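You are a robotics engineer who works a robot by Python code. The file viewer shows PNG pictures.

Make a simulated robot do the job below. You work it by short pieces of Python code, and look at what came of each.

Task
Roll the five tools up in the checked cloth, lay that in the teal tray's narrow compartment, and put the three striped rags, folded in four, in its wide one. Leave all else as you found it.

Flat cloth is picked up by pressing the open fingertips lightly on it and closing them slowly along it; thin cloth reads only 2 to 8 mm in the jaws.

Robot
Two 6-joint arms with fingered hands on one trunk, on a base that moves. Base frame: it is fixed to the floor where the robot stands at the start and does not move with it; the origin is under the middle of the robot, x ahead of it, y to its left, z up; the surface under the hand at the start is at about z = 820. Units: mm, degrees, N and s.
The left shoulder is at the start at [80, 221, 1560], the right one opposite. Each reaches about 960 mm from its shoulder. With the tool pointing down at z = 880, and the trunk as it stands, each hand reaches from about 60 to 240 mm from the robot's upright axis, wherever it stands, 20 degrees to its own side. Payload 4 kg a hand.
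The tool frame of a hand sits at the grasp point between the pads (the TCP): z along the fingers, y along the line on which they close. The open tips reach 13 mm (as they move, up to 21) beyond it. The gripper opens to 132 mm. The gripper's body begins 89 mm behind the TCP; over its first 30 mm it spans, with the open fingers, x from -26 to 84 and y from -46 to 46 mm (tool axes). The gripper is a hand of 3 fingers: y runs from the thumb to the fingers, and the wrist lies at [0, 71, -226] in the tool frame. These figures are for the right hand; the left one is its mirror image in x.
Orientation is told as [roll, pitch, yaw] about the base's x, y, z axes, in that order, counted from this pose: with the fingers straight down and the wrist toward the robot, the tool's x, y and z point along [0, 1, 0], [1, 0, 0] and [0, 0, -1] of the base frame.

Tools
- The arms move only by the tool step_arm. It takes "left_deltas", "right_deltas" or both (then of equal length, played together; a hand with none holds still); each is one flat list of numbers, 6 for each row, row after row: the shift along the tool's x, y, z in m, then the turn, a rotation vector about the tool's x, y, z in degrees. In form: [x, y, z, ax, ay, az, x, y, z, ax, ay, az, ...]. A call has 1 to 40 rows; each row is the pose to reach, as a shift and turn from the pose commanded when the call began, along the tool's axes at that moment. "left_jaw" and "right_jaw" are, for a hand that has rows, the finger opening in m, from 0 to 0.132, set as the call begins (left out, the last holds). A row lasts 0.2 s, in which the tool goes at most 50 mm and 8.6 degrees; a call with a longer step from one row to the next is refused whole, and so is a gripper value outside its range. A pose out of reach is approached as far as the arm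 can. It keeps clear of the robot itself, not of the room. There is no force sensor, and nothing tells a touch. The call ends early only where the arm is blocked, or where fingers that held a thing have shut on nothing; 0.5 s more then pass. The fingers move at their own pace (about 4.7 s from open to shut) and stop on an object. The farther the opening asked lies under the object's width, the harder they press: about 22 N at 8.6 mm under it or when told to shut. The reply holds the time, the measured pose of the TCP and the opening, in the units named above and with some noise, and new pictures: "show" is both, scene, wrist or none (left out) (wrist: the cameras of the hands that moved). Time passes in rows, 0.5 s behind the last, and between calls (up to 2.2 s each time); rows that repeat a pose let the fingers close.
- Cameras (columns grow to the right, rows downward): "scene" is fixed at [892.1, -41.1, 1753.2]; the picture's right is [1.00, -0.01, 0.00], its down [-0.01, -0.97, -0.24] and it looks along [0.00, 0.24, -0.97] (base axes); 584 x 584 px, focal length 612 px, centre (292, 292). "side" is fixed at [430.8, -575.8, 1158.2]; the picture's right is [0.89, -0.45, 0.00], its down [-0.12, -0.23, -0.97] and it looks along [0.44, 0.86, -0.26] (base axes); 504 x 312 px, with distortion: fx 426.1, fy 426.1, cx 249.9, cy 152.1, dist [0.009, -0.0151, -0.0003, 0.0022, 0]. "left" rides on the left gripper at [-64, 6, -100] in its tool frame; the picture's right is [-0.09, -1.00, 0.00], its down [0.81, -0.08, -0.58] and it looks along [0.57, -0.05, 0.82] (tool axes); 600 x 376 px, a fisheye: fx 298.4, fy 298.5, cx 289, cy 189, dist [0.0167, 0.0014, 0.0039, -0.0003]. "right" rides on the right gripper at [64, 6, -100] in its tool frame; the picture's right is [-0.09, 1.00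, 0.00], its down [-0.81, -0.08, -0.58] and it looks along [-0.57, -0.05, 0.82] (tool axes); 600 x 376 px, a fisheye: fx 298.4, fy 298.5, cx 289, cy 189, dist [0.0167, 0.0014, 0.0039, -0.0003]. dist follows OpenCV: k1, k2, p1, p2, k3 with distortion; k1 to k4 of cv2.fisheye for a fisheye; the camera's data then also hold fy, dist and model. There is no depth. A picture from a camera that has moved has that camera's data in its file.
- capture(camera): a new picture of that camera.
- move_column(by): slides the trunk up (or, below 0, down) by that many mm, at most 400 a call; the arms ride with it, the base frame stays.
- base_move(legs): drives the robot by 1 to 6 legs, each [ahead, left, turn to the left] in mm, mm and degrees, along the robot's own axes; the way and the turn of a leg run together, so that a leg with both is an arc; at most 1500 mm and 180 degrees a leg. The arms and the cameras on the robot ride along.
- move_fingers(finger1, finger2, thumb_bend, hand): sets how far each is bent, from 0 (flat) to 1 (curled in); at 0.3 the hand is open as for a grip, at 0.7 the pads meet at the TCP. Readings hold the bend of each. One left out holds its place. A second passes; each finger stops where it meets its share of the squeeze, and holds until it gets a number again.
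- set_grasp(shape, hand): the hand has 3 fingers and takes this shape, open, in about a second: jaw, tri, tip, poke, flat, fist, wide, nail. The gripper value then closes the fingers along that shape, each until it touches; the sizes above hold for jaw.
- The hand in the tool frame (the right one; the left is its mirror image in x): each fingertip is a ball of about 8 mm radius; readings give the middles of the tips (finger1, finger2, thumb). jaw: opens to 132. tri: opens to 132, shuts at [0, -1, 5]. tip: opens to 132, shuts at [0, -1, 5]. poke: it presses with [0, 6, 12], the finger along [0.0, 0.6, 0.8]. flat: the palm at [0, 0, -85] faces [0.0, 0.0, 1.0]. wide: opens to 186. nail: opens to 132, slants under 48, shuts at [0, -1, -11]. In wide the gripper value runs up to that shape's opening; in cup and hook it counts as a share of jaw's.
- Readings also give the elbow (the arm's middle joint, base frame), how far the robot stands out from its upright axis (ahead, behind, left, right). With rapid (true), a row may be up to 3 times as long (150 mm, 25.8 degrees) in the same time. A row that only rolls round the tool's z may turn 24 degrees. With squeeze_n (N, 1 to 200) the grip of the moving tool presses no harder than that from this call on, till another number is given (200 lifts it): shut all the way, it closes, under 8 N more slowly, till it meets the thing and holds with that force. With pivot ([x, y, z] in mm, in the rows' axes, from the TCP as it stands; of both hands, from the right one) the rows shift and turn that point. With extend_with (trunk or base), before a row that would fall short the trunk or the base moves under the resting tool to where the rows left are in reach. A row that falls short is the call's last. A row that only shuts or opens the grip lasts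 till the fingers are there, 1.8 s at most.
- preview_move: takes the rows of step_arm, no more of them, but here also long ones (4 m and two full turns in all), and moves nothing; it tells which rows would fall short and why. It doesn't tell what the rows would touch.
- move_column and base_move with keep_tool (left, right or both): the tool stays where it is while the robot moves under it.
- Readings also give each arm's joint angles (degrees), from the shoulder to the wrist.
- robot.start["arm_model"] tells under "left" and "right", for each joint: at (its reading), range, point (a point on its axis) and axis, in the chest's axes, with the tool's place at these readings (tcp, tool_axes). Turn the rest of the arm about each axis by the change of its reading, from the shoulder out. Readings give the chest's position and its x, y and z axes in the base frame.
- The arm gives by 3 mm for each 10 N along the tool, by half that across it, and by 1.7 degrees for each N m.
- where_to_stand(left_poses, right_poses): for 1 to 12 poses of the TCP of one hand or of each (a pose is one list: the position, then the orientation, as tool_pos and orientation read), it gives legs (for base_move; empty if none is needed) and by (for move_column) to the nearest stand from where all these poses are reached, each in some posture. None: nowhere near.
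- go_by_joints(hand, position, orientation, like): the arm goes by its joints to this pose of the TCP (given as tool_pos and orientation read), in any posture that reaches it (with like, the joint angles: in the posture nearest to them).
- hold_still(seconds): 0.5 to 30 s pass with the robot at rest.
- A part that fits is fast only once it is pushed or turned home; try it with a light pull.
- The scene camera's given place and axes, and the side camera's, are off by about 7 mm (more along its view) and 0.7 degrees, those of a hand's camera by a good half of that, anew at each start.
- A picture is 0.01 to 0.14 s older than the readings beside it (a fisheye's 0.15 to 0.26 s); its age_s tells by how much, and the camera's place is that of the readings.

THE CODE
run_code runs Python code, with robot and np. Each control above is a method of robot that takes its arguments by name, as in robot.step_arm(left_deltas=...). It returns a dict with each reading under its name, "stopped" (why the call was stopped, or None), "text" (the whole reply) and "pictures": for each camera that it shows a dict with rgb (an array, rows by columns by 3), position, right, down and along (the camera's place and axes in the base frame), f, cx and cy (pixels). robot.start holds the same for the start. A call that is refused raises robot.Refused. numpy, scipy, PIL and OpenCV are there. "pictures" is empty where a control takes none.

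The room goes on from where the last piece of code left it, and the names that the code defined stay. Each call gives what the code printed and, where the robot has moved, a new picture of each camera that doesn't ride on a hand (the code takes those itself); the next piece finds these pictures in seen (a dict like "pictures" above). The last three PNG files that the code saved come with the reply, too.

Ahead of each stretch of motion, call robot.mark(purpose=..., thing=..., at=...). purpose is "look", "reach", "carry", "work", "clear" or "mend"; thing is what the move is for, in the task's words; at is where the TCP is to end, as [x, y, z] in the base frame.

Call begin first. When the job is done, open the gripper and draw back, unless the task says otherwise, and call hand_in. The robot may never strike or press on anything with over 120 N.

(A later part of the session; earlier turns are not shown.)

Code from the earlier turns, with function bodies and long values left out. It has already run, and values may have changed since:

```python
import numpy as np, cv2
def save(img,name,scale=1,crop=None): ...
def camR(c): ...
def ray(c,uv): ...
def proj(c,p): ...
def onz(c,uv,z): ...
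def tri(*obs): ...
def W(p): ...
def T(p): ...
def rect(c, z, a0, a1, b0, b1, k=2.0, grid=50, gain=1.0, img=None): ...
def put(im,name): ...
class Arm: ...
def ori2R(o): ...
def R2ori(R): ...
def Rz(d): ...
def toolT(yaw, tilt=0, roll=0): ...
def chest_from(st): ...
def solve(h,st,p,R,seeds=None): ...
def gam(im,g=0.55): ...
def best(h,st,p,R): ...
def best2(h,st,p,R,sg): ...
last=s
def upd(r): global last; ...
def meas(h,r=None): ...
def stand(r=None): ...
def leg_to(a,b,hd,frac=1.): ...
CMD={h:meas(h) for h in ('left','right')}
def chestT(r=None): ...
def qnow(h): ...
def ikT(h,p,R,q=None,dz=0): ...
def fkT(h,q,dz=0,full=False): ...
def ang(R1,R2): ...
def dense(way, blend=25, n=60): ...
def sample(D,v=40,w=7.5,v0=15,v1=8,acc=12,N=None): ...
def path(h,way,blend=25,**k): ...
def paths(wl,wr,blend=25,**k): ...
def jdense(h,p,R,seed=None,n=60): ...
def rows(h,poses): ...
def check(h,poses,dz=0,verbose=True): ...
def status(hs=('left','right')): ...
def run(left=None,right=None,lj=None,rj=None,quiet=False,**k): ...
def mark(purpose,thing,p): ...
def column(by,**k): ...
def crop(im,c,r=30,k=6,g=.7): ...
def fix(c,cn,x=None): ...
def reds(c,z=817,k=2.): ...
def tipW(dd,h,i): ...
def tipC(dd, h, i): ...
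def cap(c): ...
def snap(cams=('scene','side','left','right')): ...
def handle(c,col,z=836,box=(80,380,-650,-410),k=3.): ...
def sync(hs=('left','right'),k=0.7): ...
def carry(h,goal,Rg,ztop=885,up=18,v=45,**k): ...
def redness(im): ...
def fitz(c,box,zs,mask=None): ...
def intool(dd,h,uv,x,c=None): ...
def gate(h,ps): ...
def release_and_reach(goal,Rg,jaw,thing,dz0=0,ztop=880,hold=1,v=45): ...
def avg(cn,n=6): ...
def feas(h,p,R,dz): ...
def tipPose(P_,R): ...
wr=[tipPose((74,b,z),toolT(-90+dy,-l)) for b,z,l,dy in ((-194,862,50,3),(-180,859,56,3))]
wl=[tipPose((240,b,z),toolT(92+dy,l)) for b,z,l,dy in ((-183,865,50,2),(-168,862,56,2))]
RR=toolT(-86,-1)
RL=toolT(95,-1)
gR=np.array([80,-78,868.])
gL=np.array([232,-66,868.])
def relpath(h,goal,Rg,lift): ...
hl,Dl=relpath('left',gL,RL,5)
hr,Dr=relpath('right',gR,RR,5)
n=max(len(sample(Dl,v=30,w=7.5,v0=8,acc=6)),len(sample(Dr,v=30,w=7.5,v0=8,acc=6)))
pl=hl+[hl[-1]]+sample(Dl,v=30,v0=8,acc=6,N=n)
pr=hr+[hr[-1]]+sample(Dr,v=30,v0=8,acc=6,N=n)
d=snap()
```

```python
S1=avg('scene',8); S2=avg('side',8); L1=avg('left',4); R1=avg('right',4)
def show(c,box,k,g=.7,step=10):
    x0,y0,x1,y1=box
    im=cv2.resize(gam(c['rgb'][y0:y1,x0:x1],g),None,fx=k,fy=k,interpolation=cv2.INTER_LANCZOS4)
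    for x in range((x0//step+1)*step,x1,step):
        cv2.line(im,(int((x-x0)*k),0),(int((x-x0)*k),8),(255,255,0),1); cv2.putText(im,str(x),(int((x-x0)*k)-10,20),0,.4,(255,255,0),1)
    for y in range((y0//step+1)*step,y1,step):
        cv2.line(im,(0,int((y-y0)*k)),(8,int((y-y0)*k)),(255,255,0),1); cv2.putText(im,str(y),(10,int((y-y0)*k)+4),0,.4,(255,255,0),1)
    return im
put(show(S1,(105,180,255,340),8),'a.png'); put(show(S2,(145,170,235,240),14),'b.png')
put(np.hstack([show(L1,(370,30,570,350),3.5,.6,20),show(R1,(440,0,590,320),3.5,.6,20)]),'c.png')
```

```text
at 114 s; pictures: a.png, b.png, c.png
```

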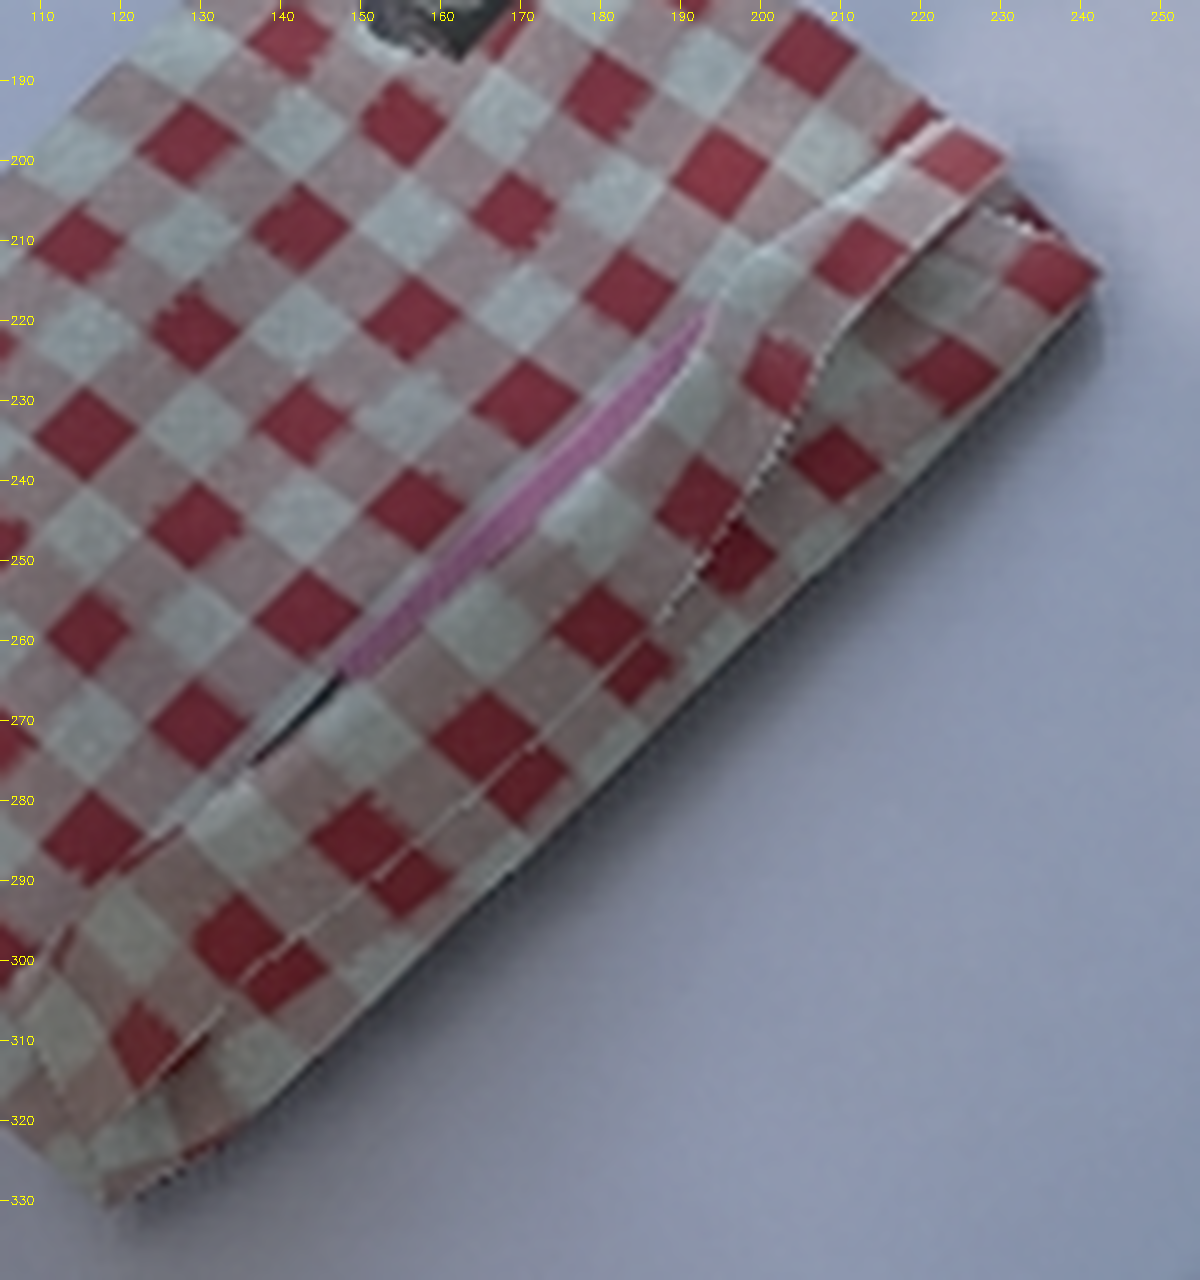

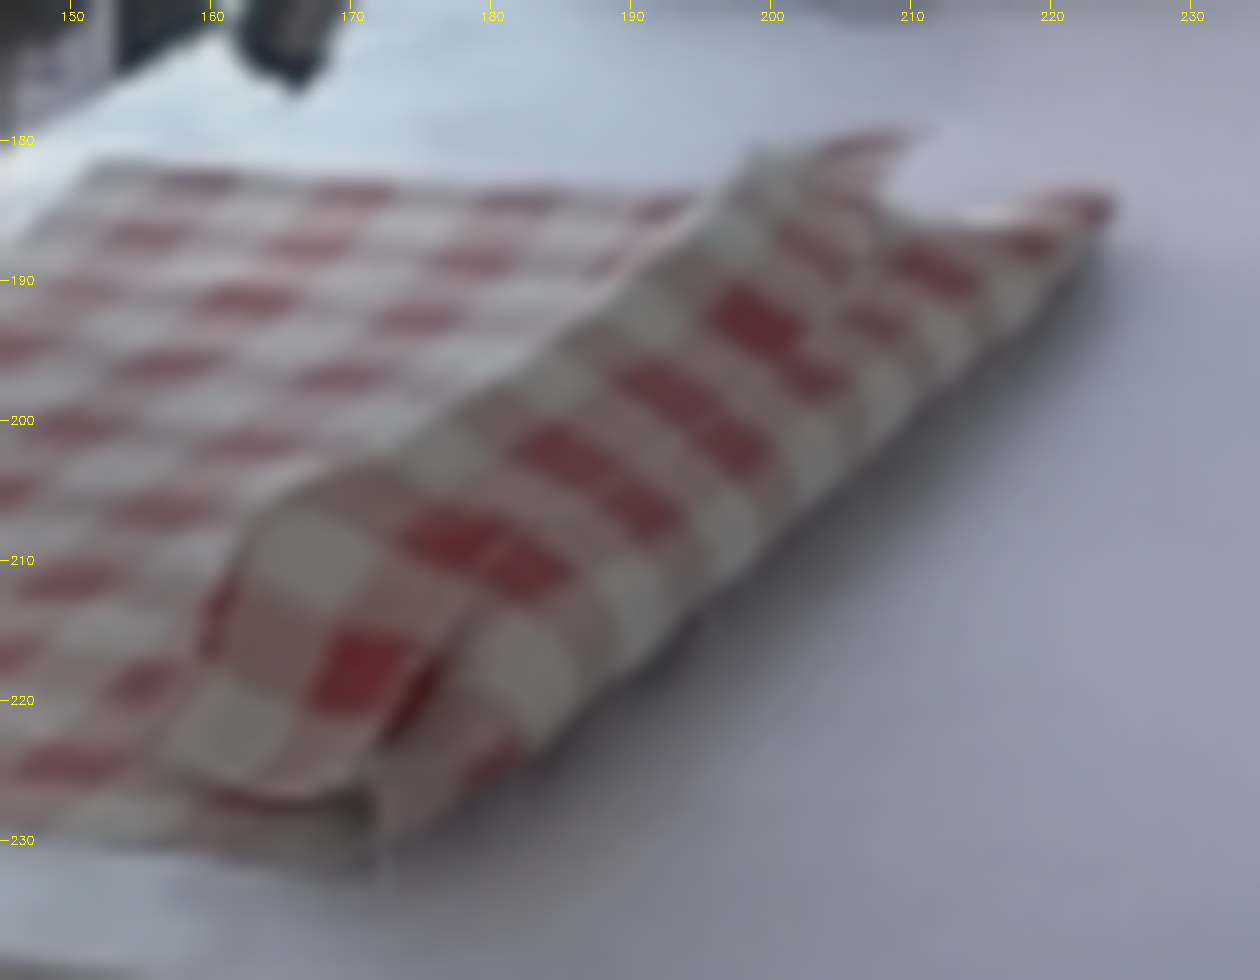

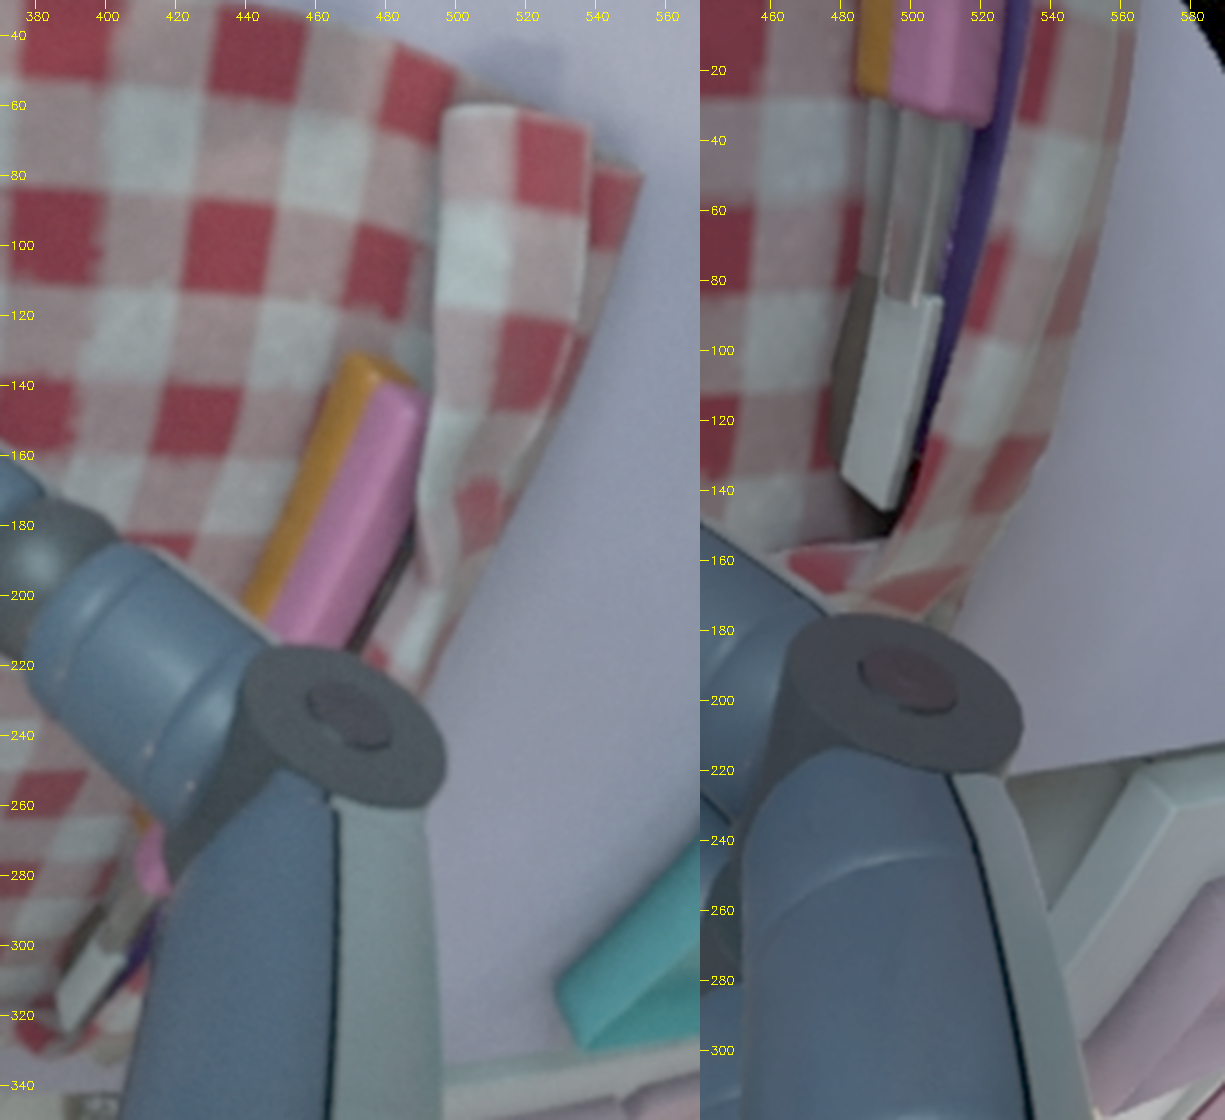

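```python
def t3(*o):
    p,e=tri(*o); return T(p),e
for nm,a,b in (('hem red 1',(123.5,310.5),(171,218)),('hem red 2',(134.5,298),(177.3,208.8)),('hem red 3',(150,285),(185.5,202.7)),('hem red 4',(165.3,272.3),(192.3,197.8)),('hem red 5',(180,258.5),(199,193)),('hem red 6',(192.3,243),(203,188)),
 ('flap red 2',(140,301.5),(182.5,211)),('flap red 3',(156,290),(190.7,206.3)),('flap red 4',(171,277.5),(197.3,202)),('flap red 5',(184.5,263.3),(203,196.8)),('flap red 6',(197,249.5),(207.5,193)),('flap red 7',(209.5,238),(212,189.5)),('flap far',(236.5,214),(222.5,185)),
 ('hem white 2',(121,297),(167,209.5)),('hem white 3',(134.5,283),(176.5,202.3)),('hem white 4',(150,271),(184.5,197)),('hem white 5',(165.5,258.5),(191.3,192)),('hem white 6',(179,245),(197.3,186.5)),('side white 3',(153,301),(190.5,213)),('side white 2',(137,314),(182.5,217))):
    print(nm,*t3((S1,a),(S2,b)))
print('hem far corner',*t3((S1,(230.5,200.3)),(S2,(211,179.3)),(L1,(538.5,66))))
print('hem red 9',*t3((S1,(224.5,200)),(L1,(527,76))),'red 8',*t3((S1,(212.3,212.3)),(L1,(523,133))),'red 7',*t3((S1,(202,226.5)),(L1,(506,177))))
print('pink near end',*t3((S1,(148,264)),(R1,(509,34))))
```

```text
hem red 1 [  61.7 -203.2  837.5] [0.2, 0.2]
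hem red 2 [  86.4 -203.4  846.7] [0.1, 0.1]
hem red 3 [ 116.3 -205.3  848.7] [0.1, 0.1]
hem red 4 [ 145.7 -206.   848.6] [0.3, 0.3]
hem red 5 [ 176.2 -205.9  848.8] [0.2, 0.2]
hem red 6 [ 206.1 -200.9  849.7] [0.3, 0.3]
flap red 2 [  88.9 -212.4  842.6] [0.6, 0.6]
flap red 3 [ 117.8 -215.5  841.9] [0.5, 0.5]
flap red 4 [ 147.  -215.9  840.4] [0.2, 0.2]
flap red 5 [ 176.8 -214.2  841.3] [0.7, 0.7]
flap red 6 [ 205.5 -211.   839.7] [1.1, 1.1]
flap red 7 [ 231.9 -210.1  838.9] [0.8, 0.8]
flap far [ 290.6 -209.2  830.9] [2.3, 2.3]
hem white 2 [  73.  -188.7  848.4] [0.2, 0.2]
hem white 3 [ 102.5 -190.6  853.3] [2.3, 2.3]
hem white 4 [ 131.2 -193.2  854.6] [2.2, 2.2]
hem white 5 [ 160.6 -194.4  855.4] [1.6, 1.6]
hem white 6 [ 189.1 -194.   858.3] [1.9, 1.9]
side white 3 [ 103.2 -222.4  834.2] [0.2, 0.2]
side white 2 [  72.7 -221.6  837.7] [0.1, 0.1]
hem far corner [ 298.  -183.3  839.6] [3.1, 4.3, 2.9]
hem red 9 [ 291.7 -179.7  839.7] [1.0, 1.0] red 8 [ 263.1 -185.1  848.5] [1.5, 1.5] red 7 [ 235.8 -190.7  847.2] [1.0, 1.0]
pink near end [ 135.9 -175.3  840.8] [0.0, 0.0]
at 114 s; pictures: none, as the robot has not moved
```

```python
RR=toolT(-87,0); RL=toolT(93,0)
WO=96.
offR=np.array([0,WO/2+8,5.3]); offL=np.array([0,-(WO/2+8.7),3.9])
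def at(P_,R,off): return (np.array(P_,float)-R@off,R)
wr=[at((108,b,z),RR,offR) for b,z in ((-160,884),(-222,878),(-224,853))]
wl=[at((252,b,z),RL,offL) for b,z in ((-150,884),(-210,878),(-211,851))]
pl,pr=paths(wl,wr,blend=14,v=20,v0=8,v1=4,acc=5)
gate('left',pl); gate('right',pr)
mark('mend','checked cloth',pr[-1][0])
run(pl,pr,lj=WO,rj=WO)
d=snap()
save(np.vstack([gam(d['left']['rgb'],.8),gam(d['right']['rgb'],.8)]),'a.png',2)
save(gam(d['side']['rgb'],.7),'b.png',8,(120,160,270,250))
for h in ('left','right'):
    p,R=meas(h); print([p+R@np.array(t) for t in last[h+'_fingertips']])
```

```text
left rows 9 min margin 29 err 0.0 q end [-26.  21.  78.  33. -77. 123.] elbow min 78 j6 -86..-77
right rows 9 min margin 10 err 0.0 q end [  -8.   -5.  112.   41. -103.  102.] elbow min 112 j6 -105..-96
left pos [ 249.  -154.3  855.3] err [-0.   0.   0.4] ang err 0.4 w 95.9 tips [[-12.2, 55.9, 4.5], [12.3, 55.0, 4.3], [0.3, -56.5, 3.9]] q [-26.  21.  80.  33. -77. 124.]
right pos [ 104.6 -168.1  857.9] err [-0.5  0.  -0.4] ang err 0.3 w 95.2 tips [[12.0, 55.5, 5.2], [-11.8, 56.4, 5.9], [-0.6, -56.5, 4.1]] q [  -8.   -6.  113.   41. -103.  102.]
t 116.5 stopped None chest z 1395.1
wall 2
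[array([258.2, -97.8, 851.1]), array([ 233.8, -100. ,  851.2]), array([ 251.7, -210.8,  851.1])]
[array([ 119.4, -222.9,  852.9]), array([  95.6, -225. ,  852.2]), array([ 101.2, -111.7,  853.6])]
at 117 s; pictures: scene, side, a.png, b.png
```

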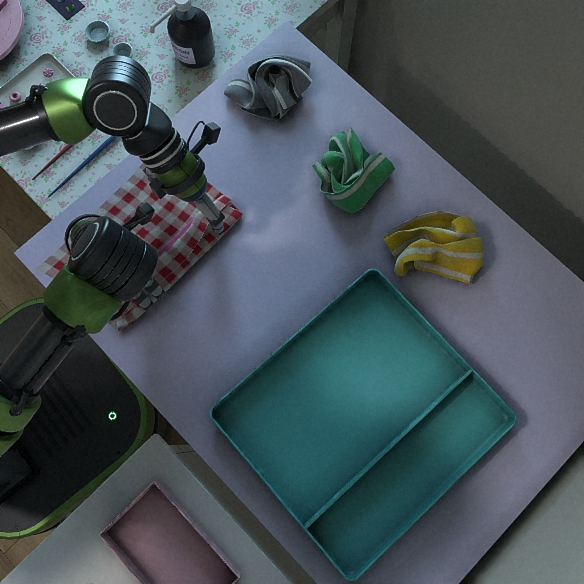

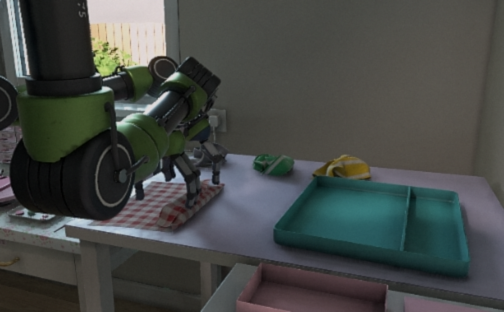

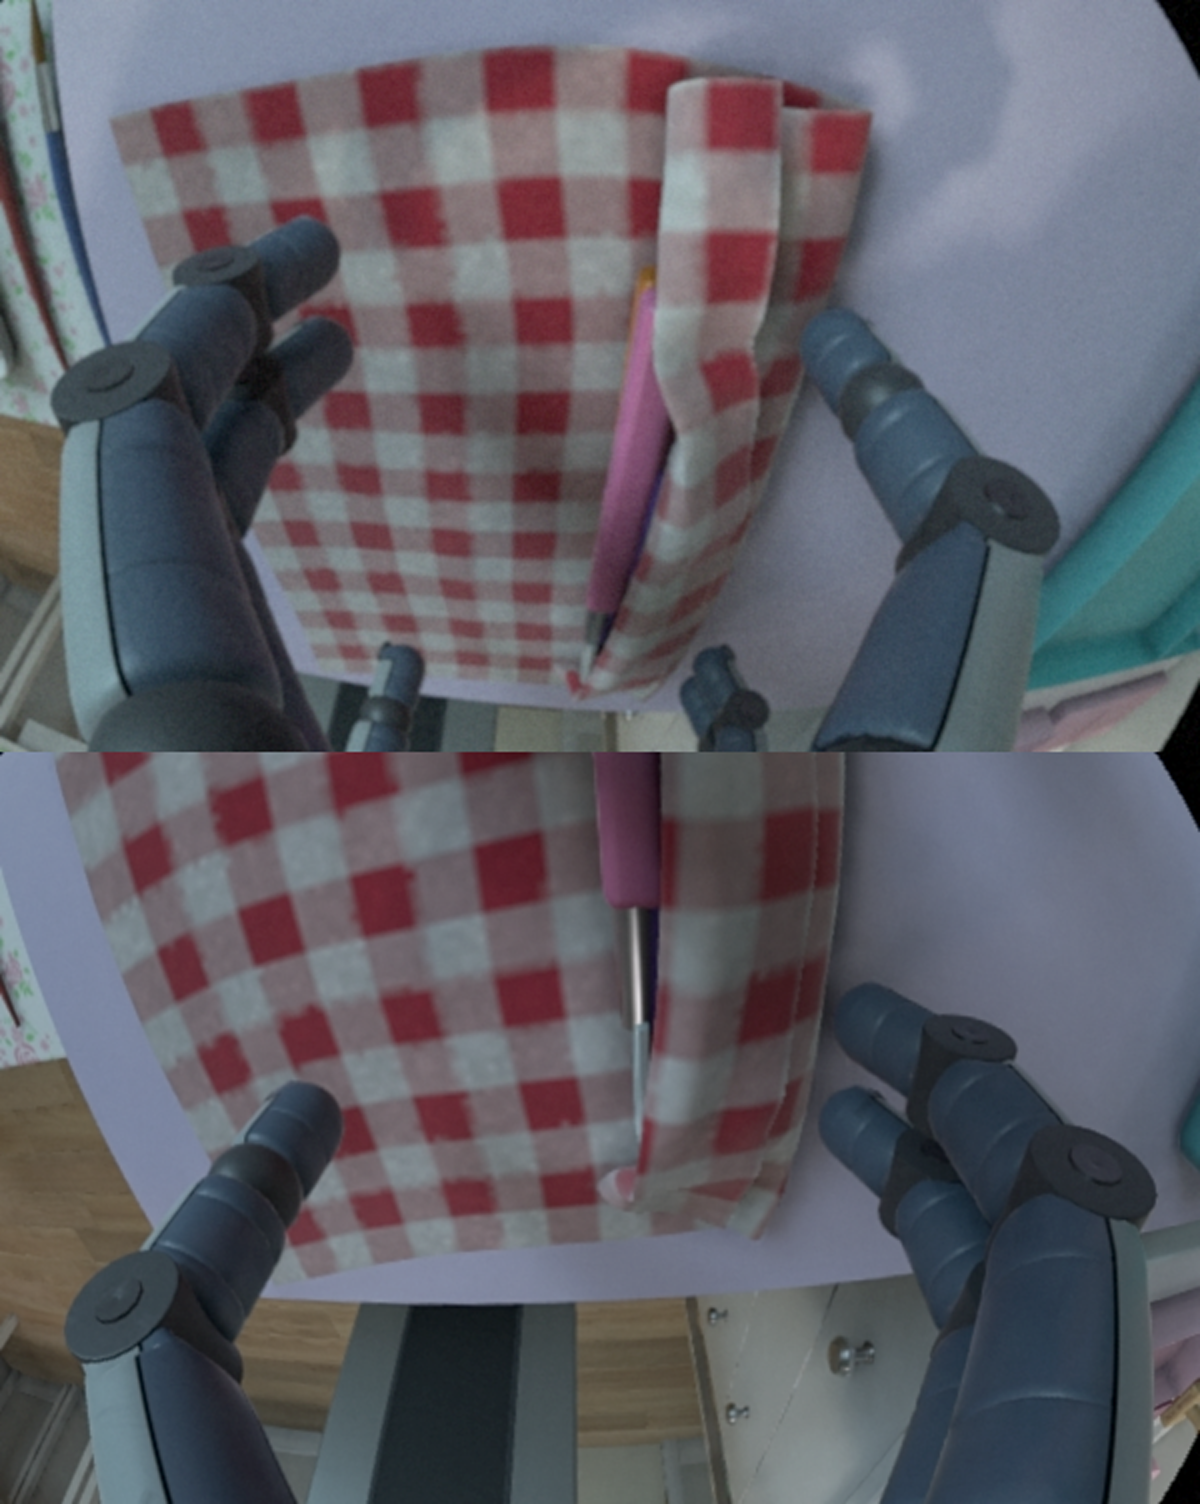

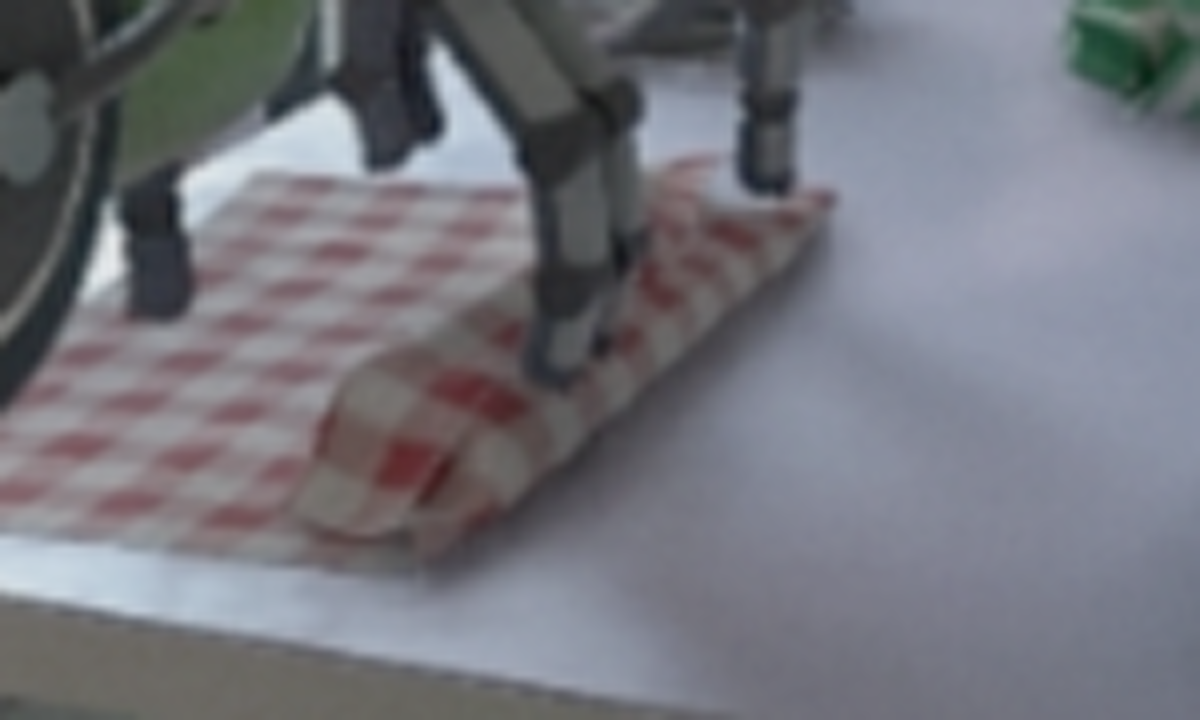

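```python
wr=[at((108,b,z),RR,offR) for b,z in ((-216,852),(-206,856.5),(-195,857.5),(-180,857.5))]
wl=[at((a,b,z),RL,offL) for a,b,z in ((256,-203,845),(256,-192,847),(255,-182,855),(254,-168,857.5))]
pl,pr=paths(wl,wr,blend=4,v=7,v0=6,v1=5,acc=3)
gate('left',pl); gate('right',pr)
mark('mend','checked cloth',pr[-1][0])
run(pl,pr)
d=snap()
save(np.vstack([gam(d['left']['rgb'],.8),gam(d['right']['rgb'],.8)]),'a.png',2)
save(gam(d['side']['rgb'],.7),'b.png',8,(120,160,270,250))
```

```text
left rows 8 min margin 33 err 0.0 q end [-22.  18.  84.  35. -82. 121.] elbow min 78 j6 -82..-77
right rows 8 min margin 13 err 0.0 q end [-16.  -4. 112.  40. -99. 107.] elbow min 112 j6 -102..-99
left pos [ 250.7 -112.   862. ] err [-0.3 -0.6  0.6] ang err 0.4 w 95.9 tips [[-12.2, 55.9, 4.5], [12.3, 55.0, 4.3], [0.3, -56.5, 3.9]] q [-22.  18.  85.  34. -82. 121.]
right pos [ 104.9 -124.6  861.7] err [-0.1 -0.5 -1.1] ang err 0.3 w 95.2 tips [[12.0, 55.5, 5.2], [-11.8, 56.4, 5.9], [-0.6, -56.5, 4.1]] q [-16.  -4. 113.  40. -99. 108.]
t 118.5 stopped None chest z 1395.1
wall 13
at 119 s; pictures: scene, side, a.png, b.png
```

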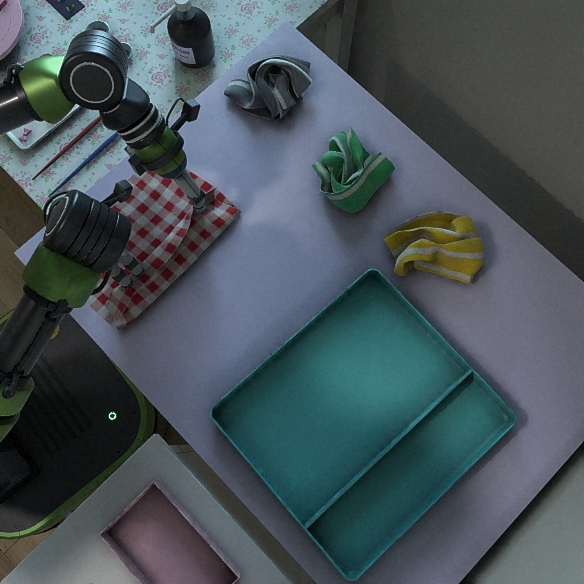

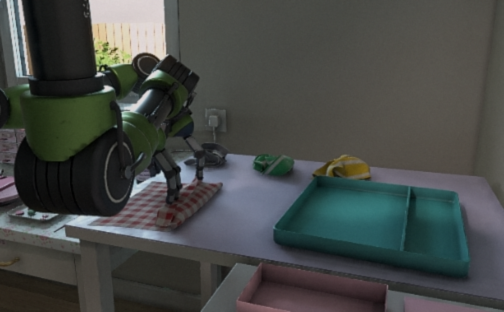

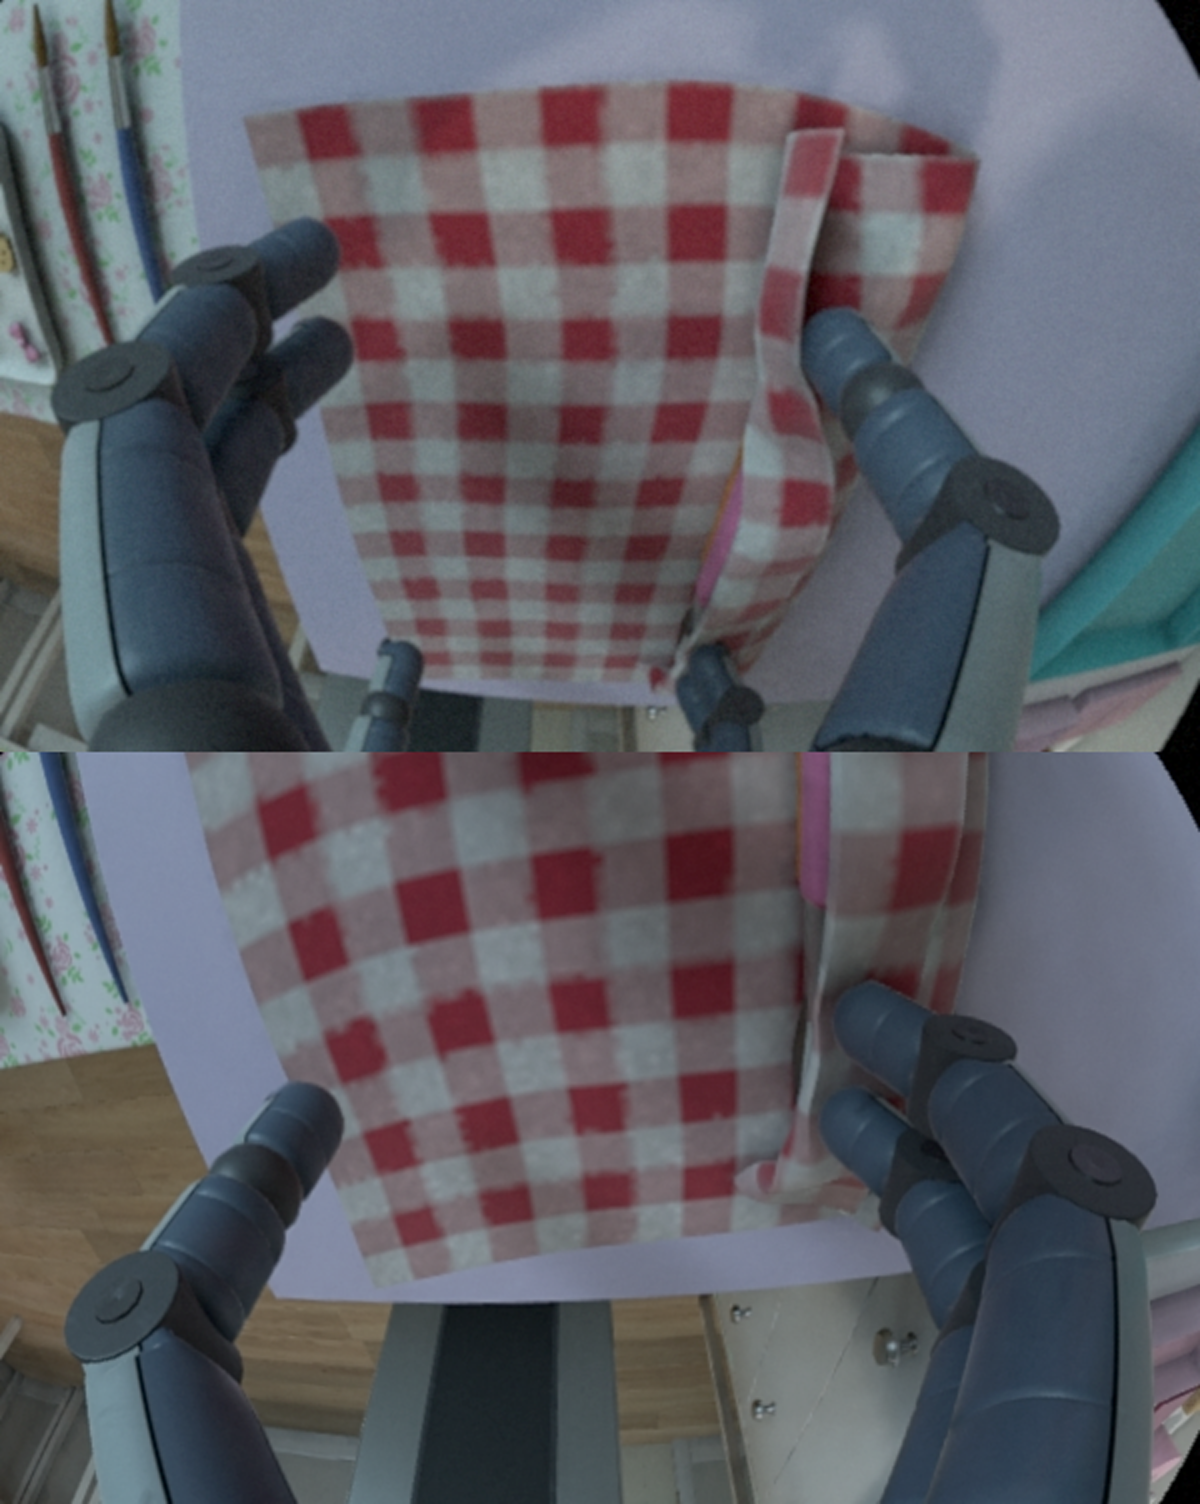

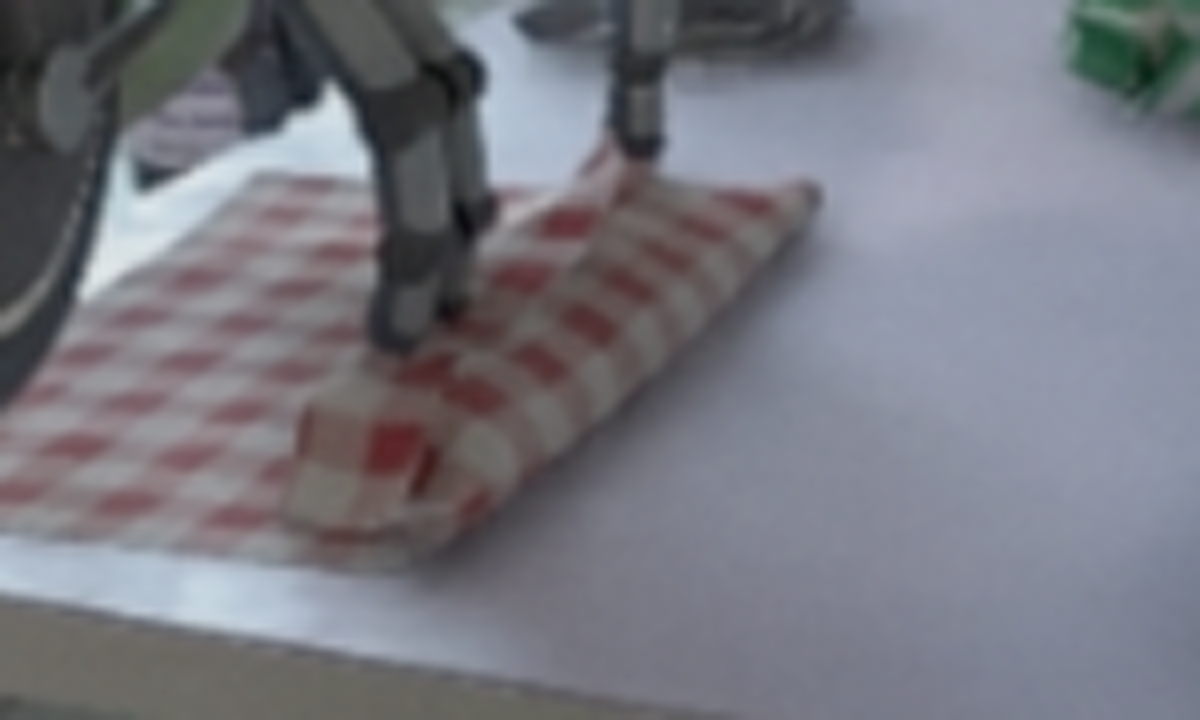

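```python
wl=[at((a,b,z),RL,offL) for a,b,z in ((250,-157,854),(232,-158,854),(196,-163,856))]
RR2=toolT(-86,-1)
wr=[(CMD['right'][0]+[-14,14,12],RR),(np.array([42,-85,876.]),RR2)]
pl,pr=paths(wl,wr,blend=6,v=12,v0=8,v1=5,acc=4)
gate('left',pl); gate('right',pr); print([round(float(a[0][0]-b[0][0])) for a,b in zip(pl,pr)])
mark('mend','checked cloth',pl[-1][0])
run(pl,pr,rj=31)
d=snap()
save(np.vstack([gam(d['left']['rgb'],.8),gam(d['right']['rgb'],.8)]),'a.png',2)
save(gam(d['side']['rgb'],.7),'b.png',8,(120,160,270,250))
put(rect(d['scene'],845,0,330,-330,0,3,grid=20,gain=1.3),'c.png')
```

```text
left rows 8 min margin 33 err 0.0 q end [-24.  10.  95.  33. -82. 125.] elbow min 84 j6 -82..-82
right rows 8 min margin 16 err 0.0 q end [-26. -11. 121.  37. -96. 116.] elbow min 113 j6 -99..-96
[148, 149, 148, 148, 149, 150, 151, 151]
left pos [ 192.8 -106.8  860.5] err [-0.3 -0.4  0.6] ang err 0.4 w 95.9 tips [[-12.2, 55.9, 4.5], [12.3, 55.0, 4.3], [0.3, -56.5, 3.9]] q [-25.  10.  96.  33. -82. 125.]
right pos [ 42.  -84.7 875.2] err [-0.   0.3 -0.8] ang err 0.3 w 30.7 tips [[12.3, 22.9, 5.6], [-12.1, 22.8, 4.5], [0.1, -24.7, 4.0]] q [-26. -11. 122.  37. -95. 116.]
t 120.7 stopped None chest z 1395.1
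wall 18
at 121 s; pictures: scene, side, a.png, b.png, c.png
```

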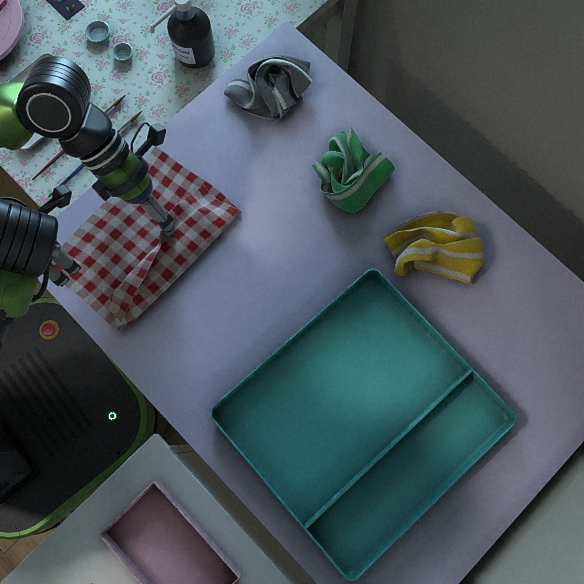

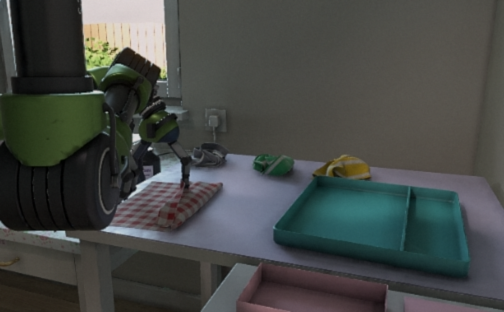

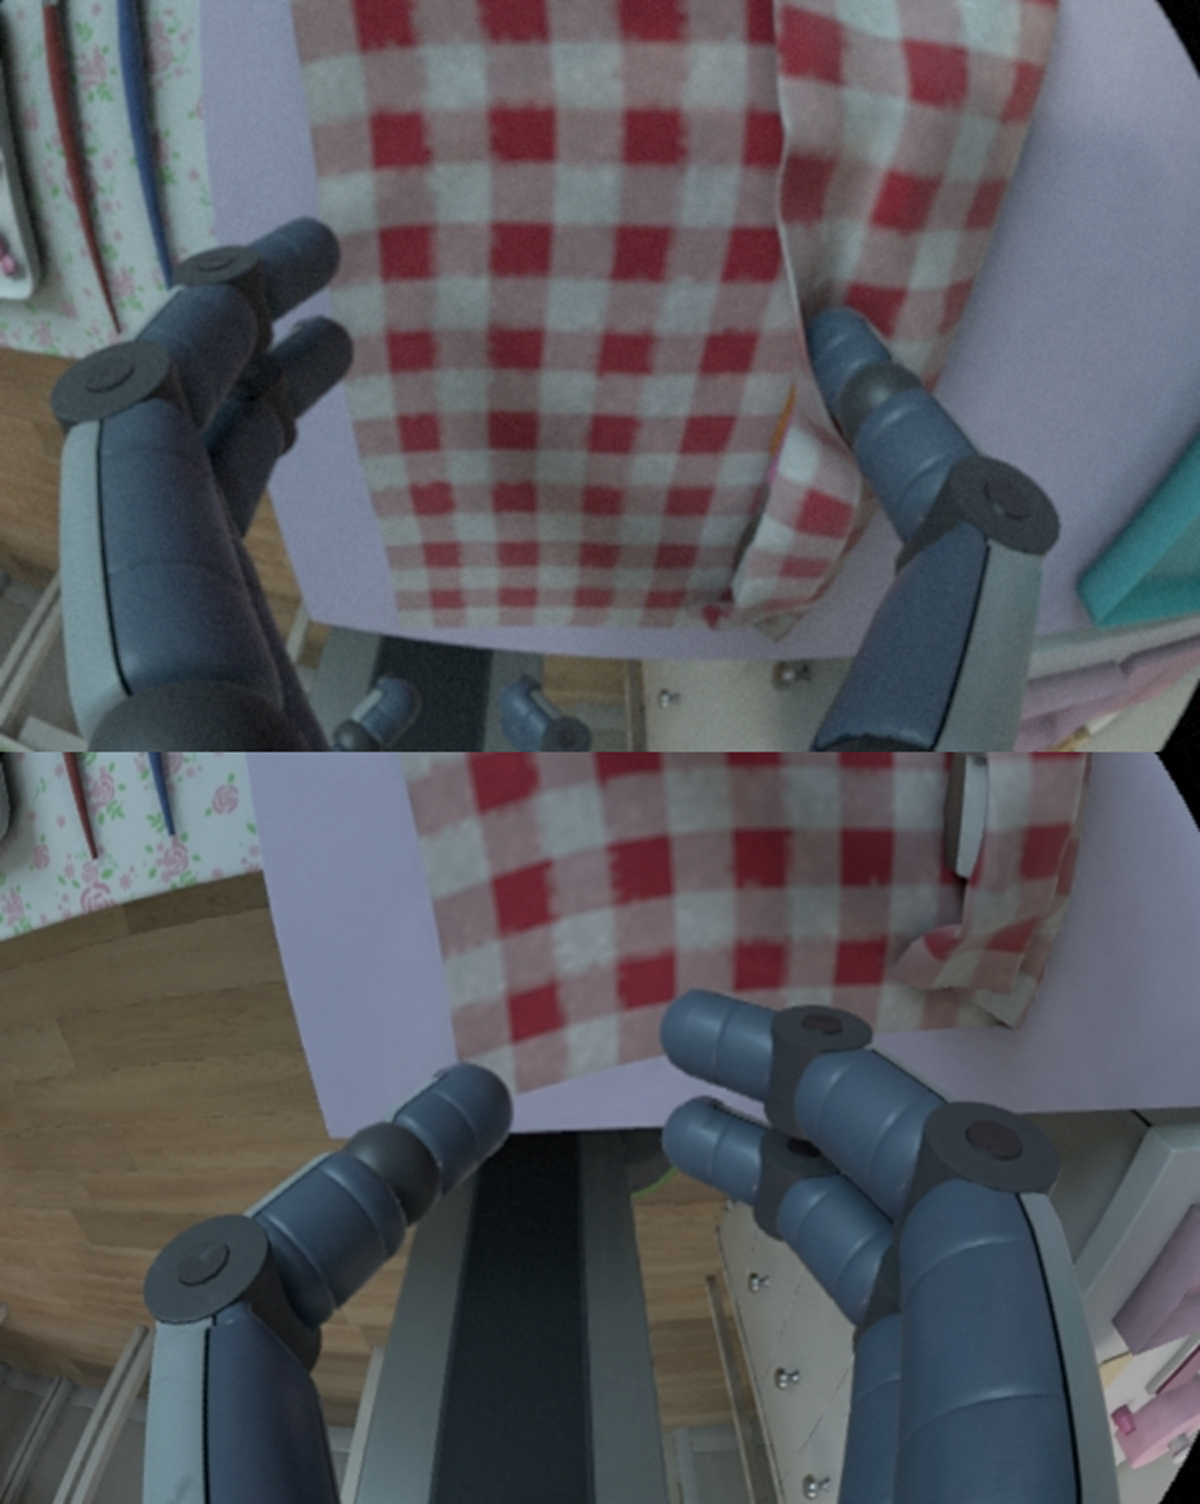

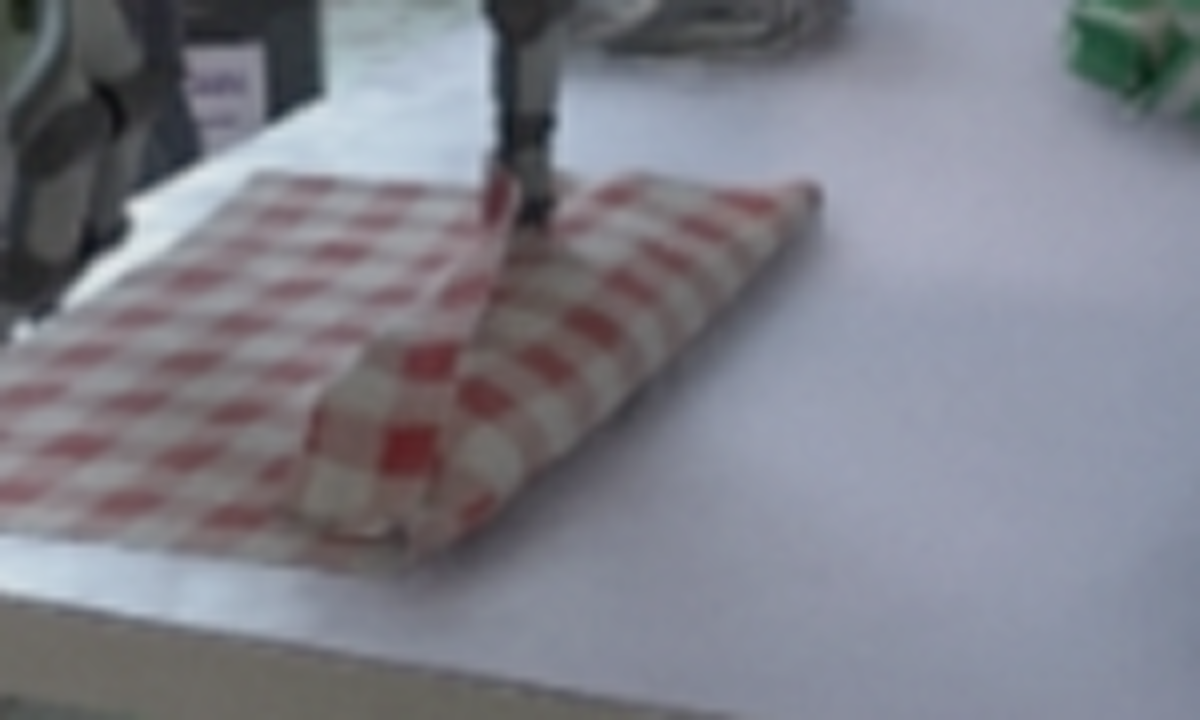

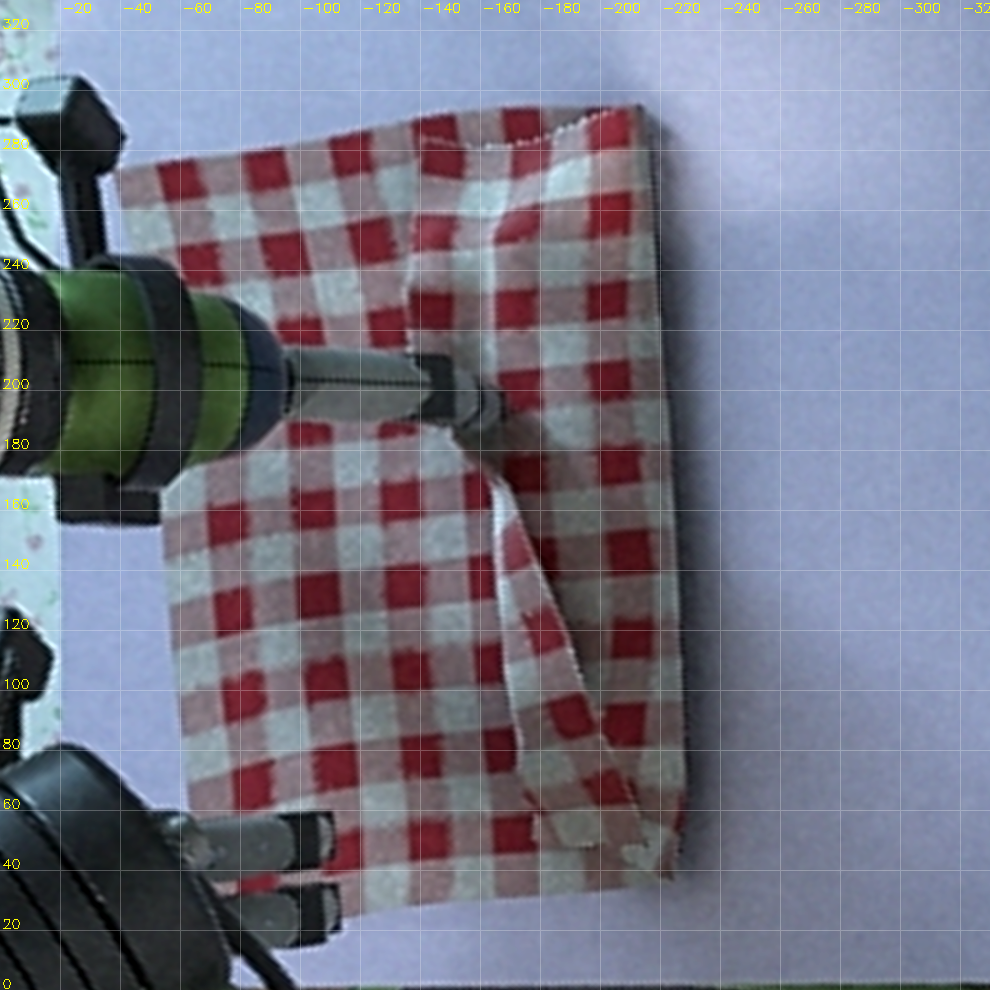

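```python
RR2=toolT(-100,-1)
wr=[(np.array([25,-150,880.]),toolT(-92,-1)),(np.array([35,-275,878.]),RR2)]
wl=[at((a,b,z),RL,offL) for a,b,z in ((170,-164,856),(110,-166,855),(80,-166,850),(52,-162,838),(50,-145,836))]
pr=path('right',wr,blend=30,v=35,v0=15,v1=8,acc=10)
pl=[CMD['left']]+path('left',wl,blend=8,v=15,v0=6,v1=5,acc=4)
gate('left',pl); gate('right',pr); print([(a[0]-b[0])[:2].round(0).tolist() for a,b in zip(pl,pr+[pr[-1]]*20)])
mark('mend','checked cloth',pl[-1][0])
run(pl,pr)
d=snap()
save(np.vstack([gam(d['left']['rgb'],.8),gam(d['right']['rgb'],.8)]),'a.png',2)
save(gam(d['side']['rgb'],.7),'b.png',8,(120,160,270,250))
put(rect(d['scene'],840,0,330,-330,0,3,grid=20,gain=1.3),'c.png')
```

```text
left rows 15 min margin 33 err 0.0 q end [-35. -10. 114.  29. -76. 133.] elbow min 95 j6 -82..-76
right rows 8 min margin 5 err 0.0 q end [  13.  -15.  125.   42. -110.   97.] elbow min 122 j6 -110..-96
[[154.0, -8.0], [155.0, 14.0], [152.0, 45.0], [139.0, 78.0], [123.0, 111.0], [106.0, 139.0], [91.0, 157.0], [76.0, 166.0], [62.0, 166.0], [48.0, 166.0], [35.0, 167.0], [22.0, 168.0], [14.0, 174.0], [13.0, 182.0], [12.0, 187.0]]
left pos [ 47.1 -88.6 840.3] err [ 0.1 -0.3  0.4] ang err 0.4 w 95.9 tips [[-12.2, 55.9, 4.5], [12.3, 55.0, 4.3], [0.3, -56.5, 3.9]] q [-35. -10. 115.  28. -76. 133.]
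right pos [  34.6 -274.5  877.8] err [-0.4  0.5 -0.2] ang err 0.2 w 30.9 tips [[12.3, 22.9, 5.6], [-12.1, 22.8, 4.5], [0.1, -24.7, 4.0]] q [  13.  -16.  126.   42. -110.   97.]
t 124.1 stopped None chest z 1395.1
wall 25
at 124 s; pictures: scene, side, a.png, b.png, c.png
```

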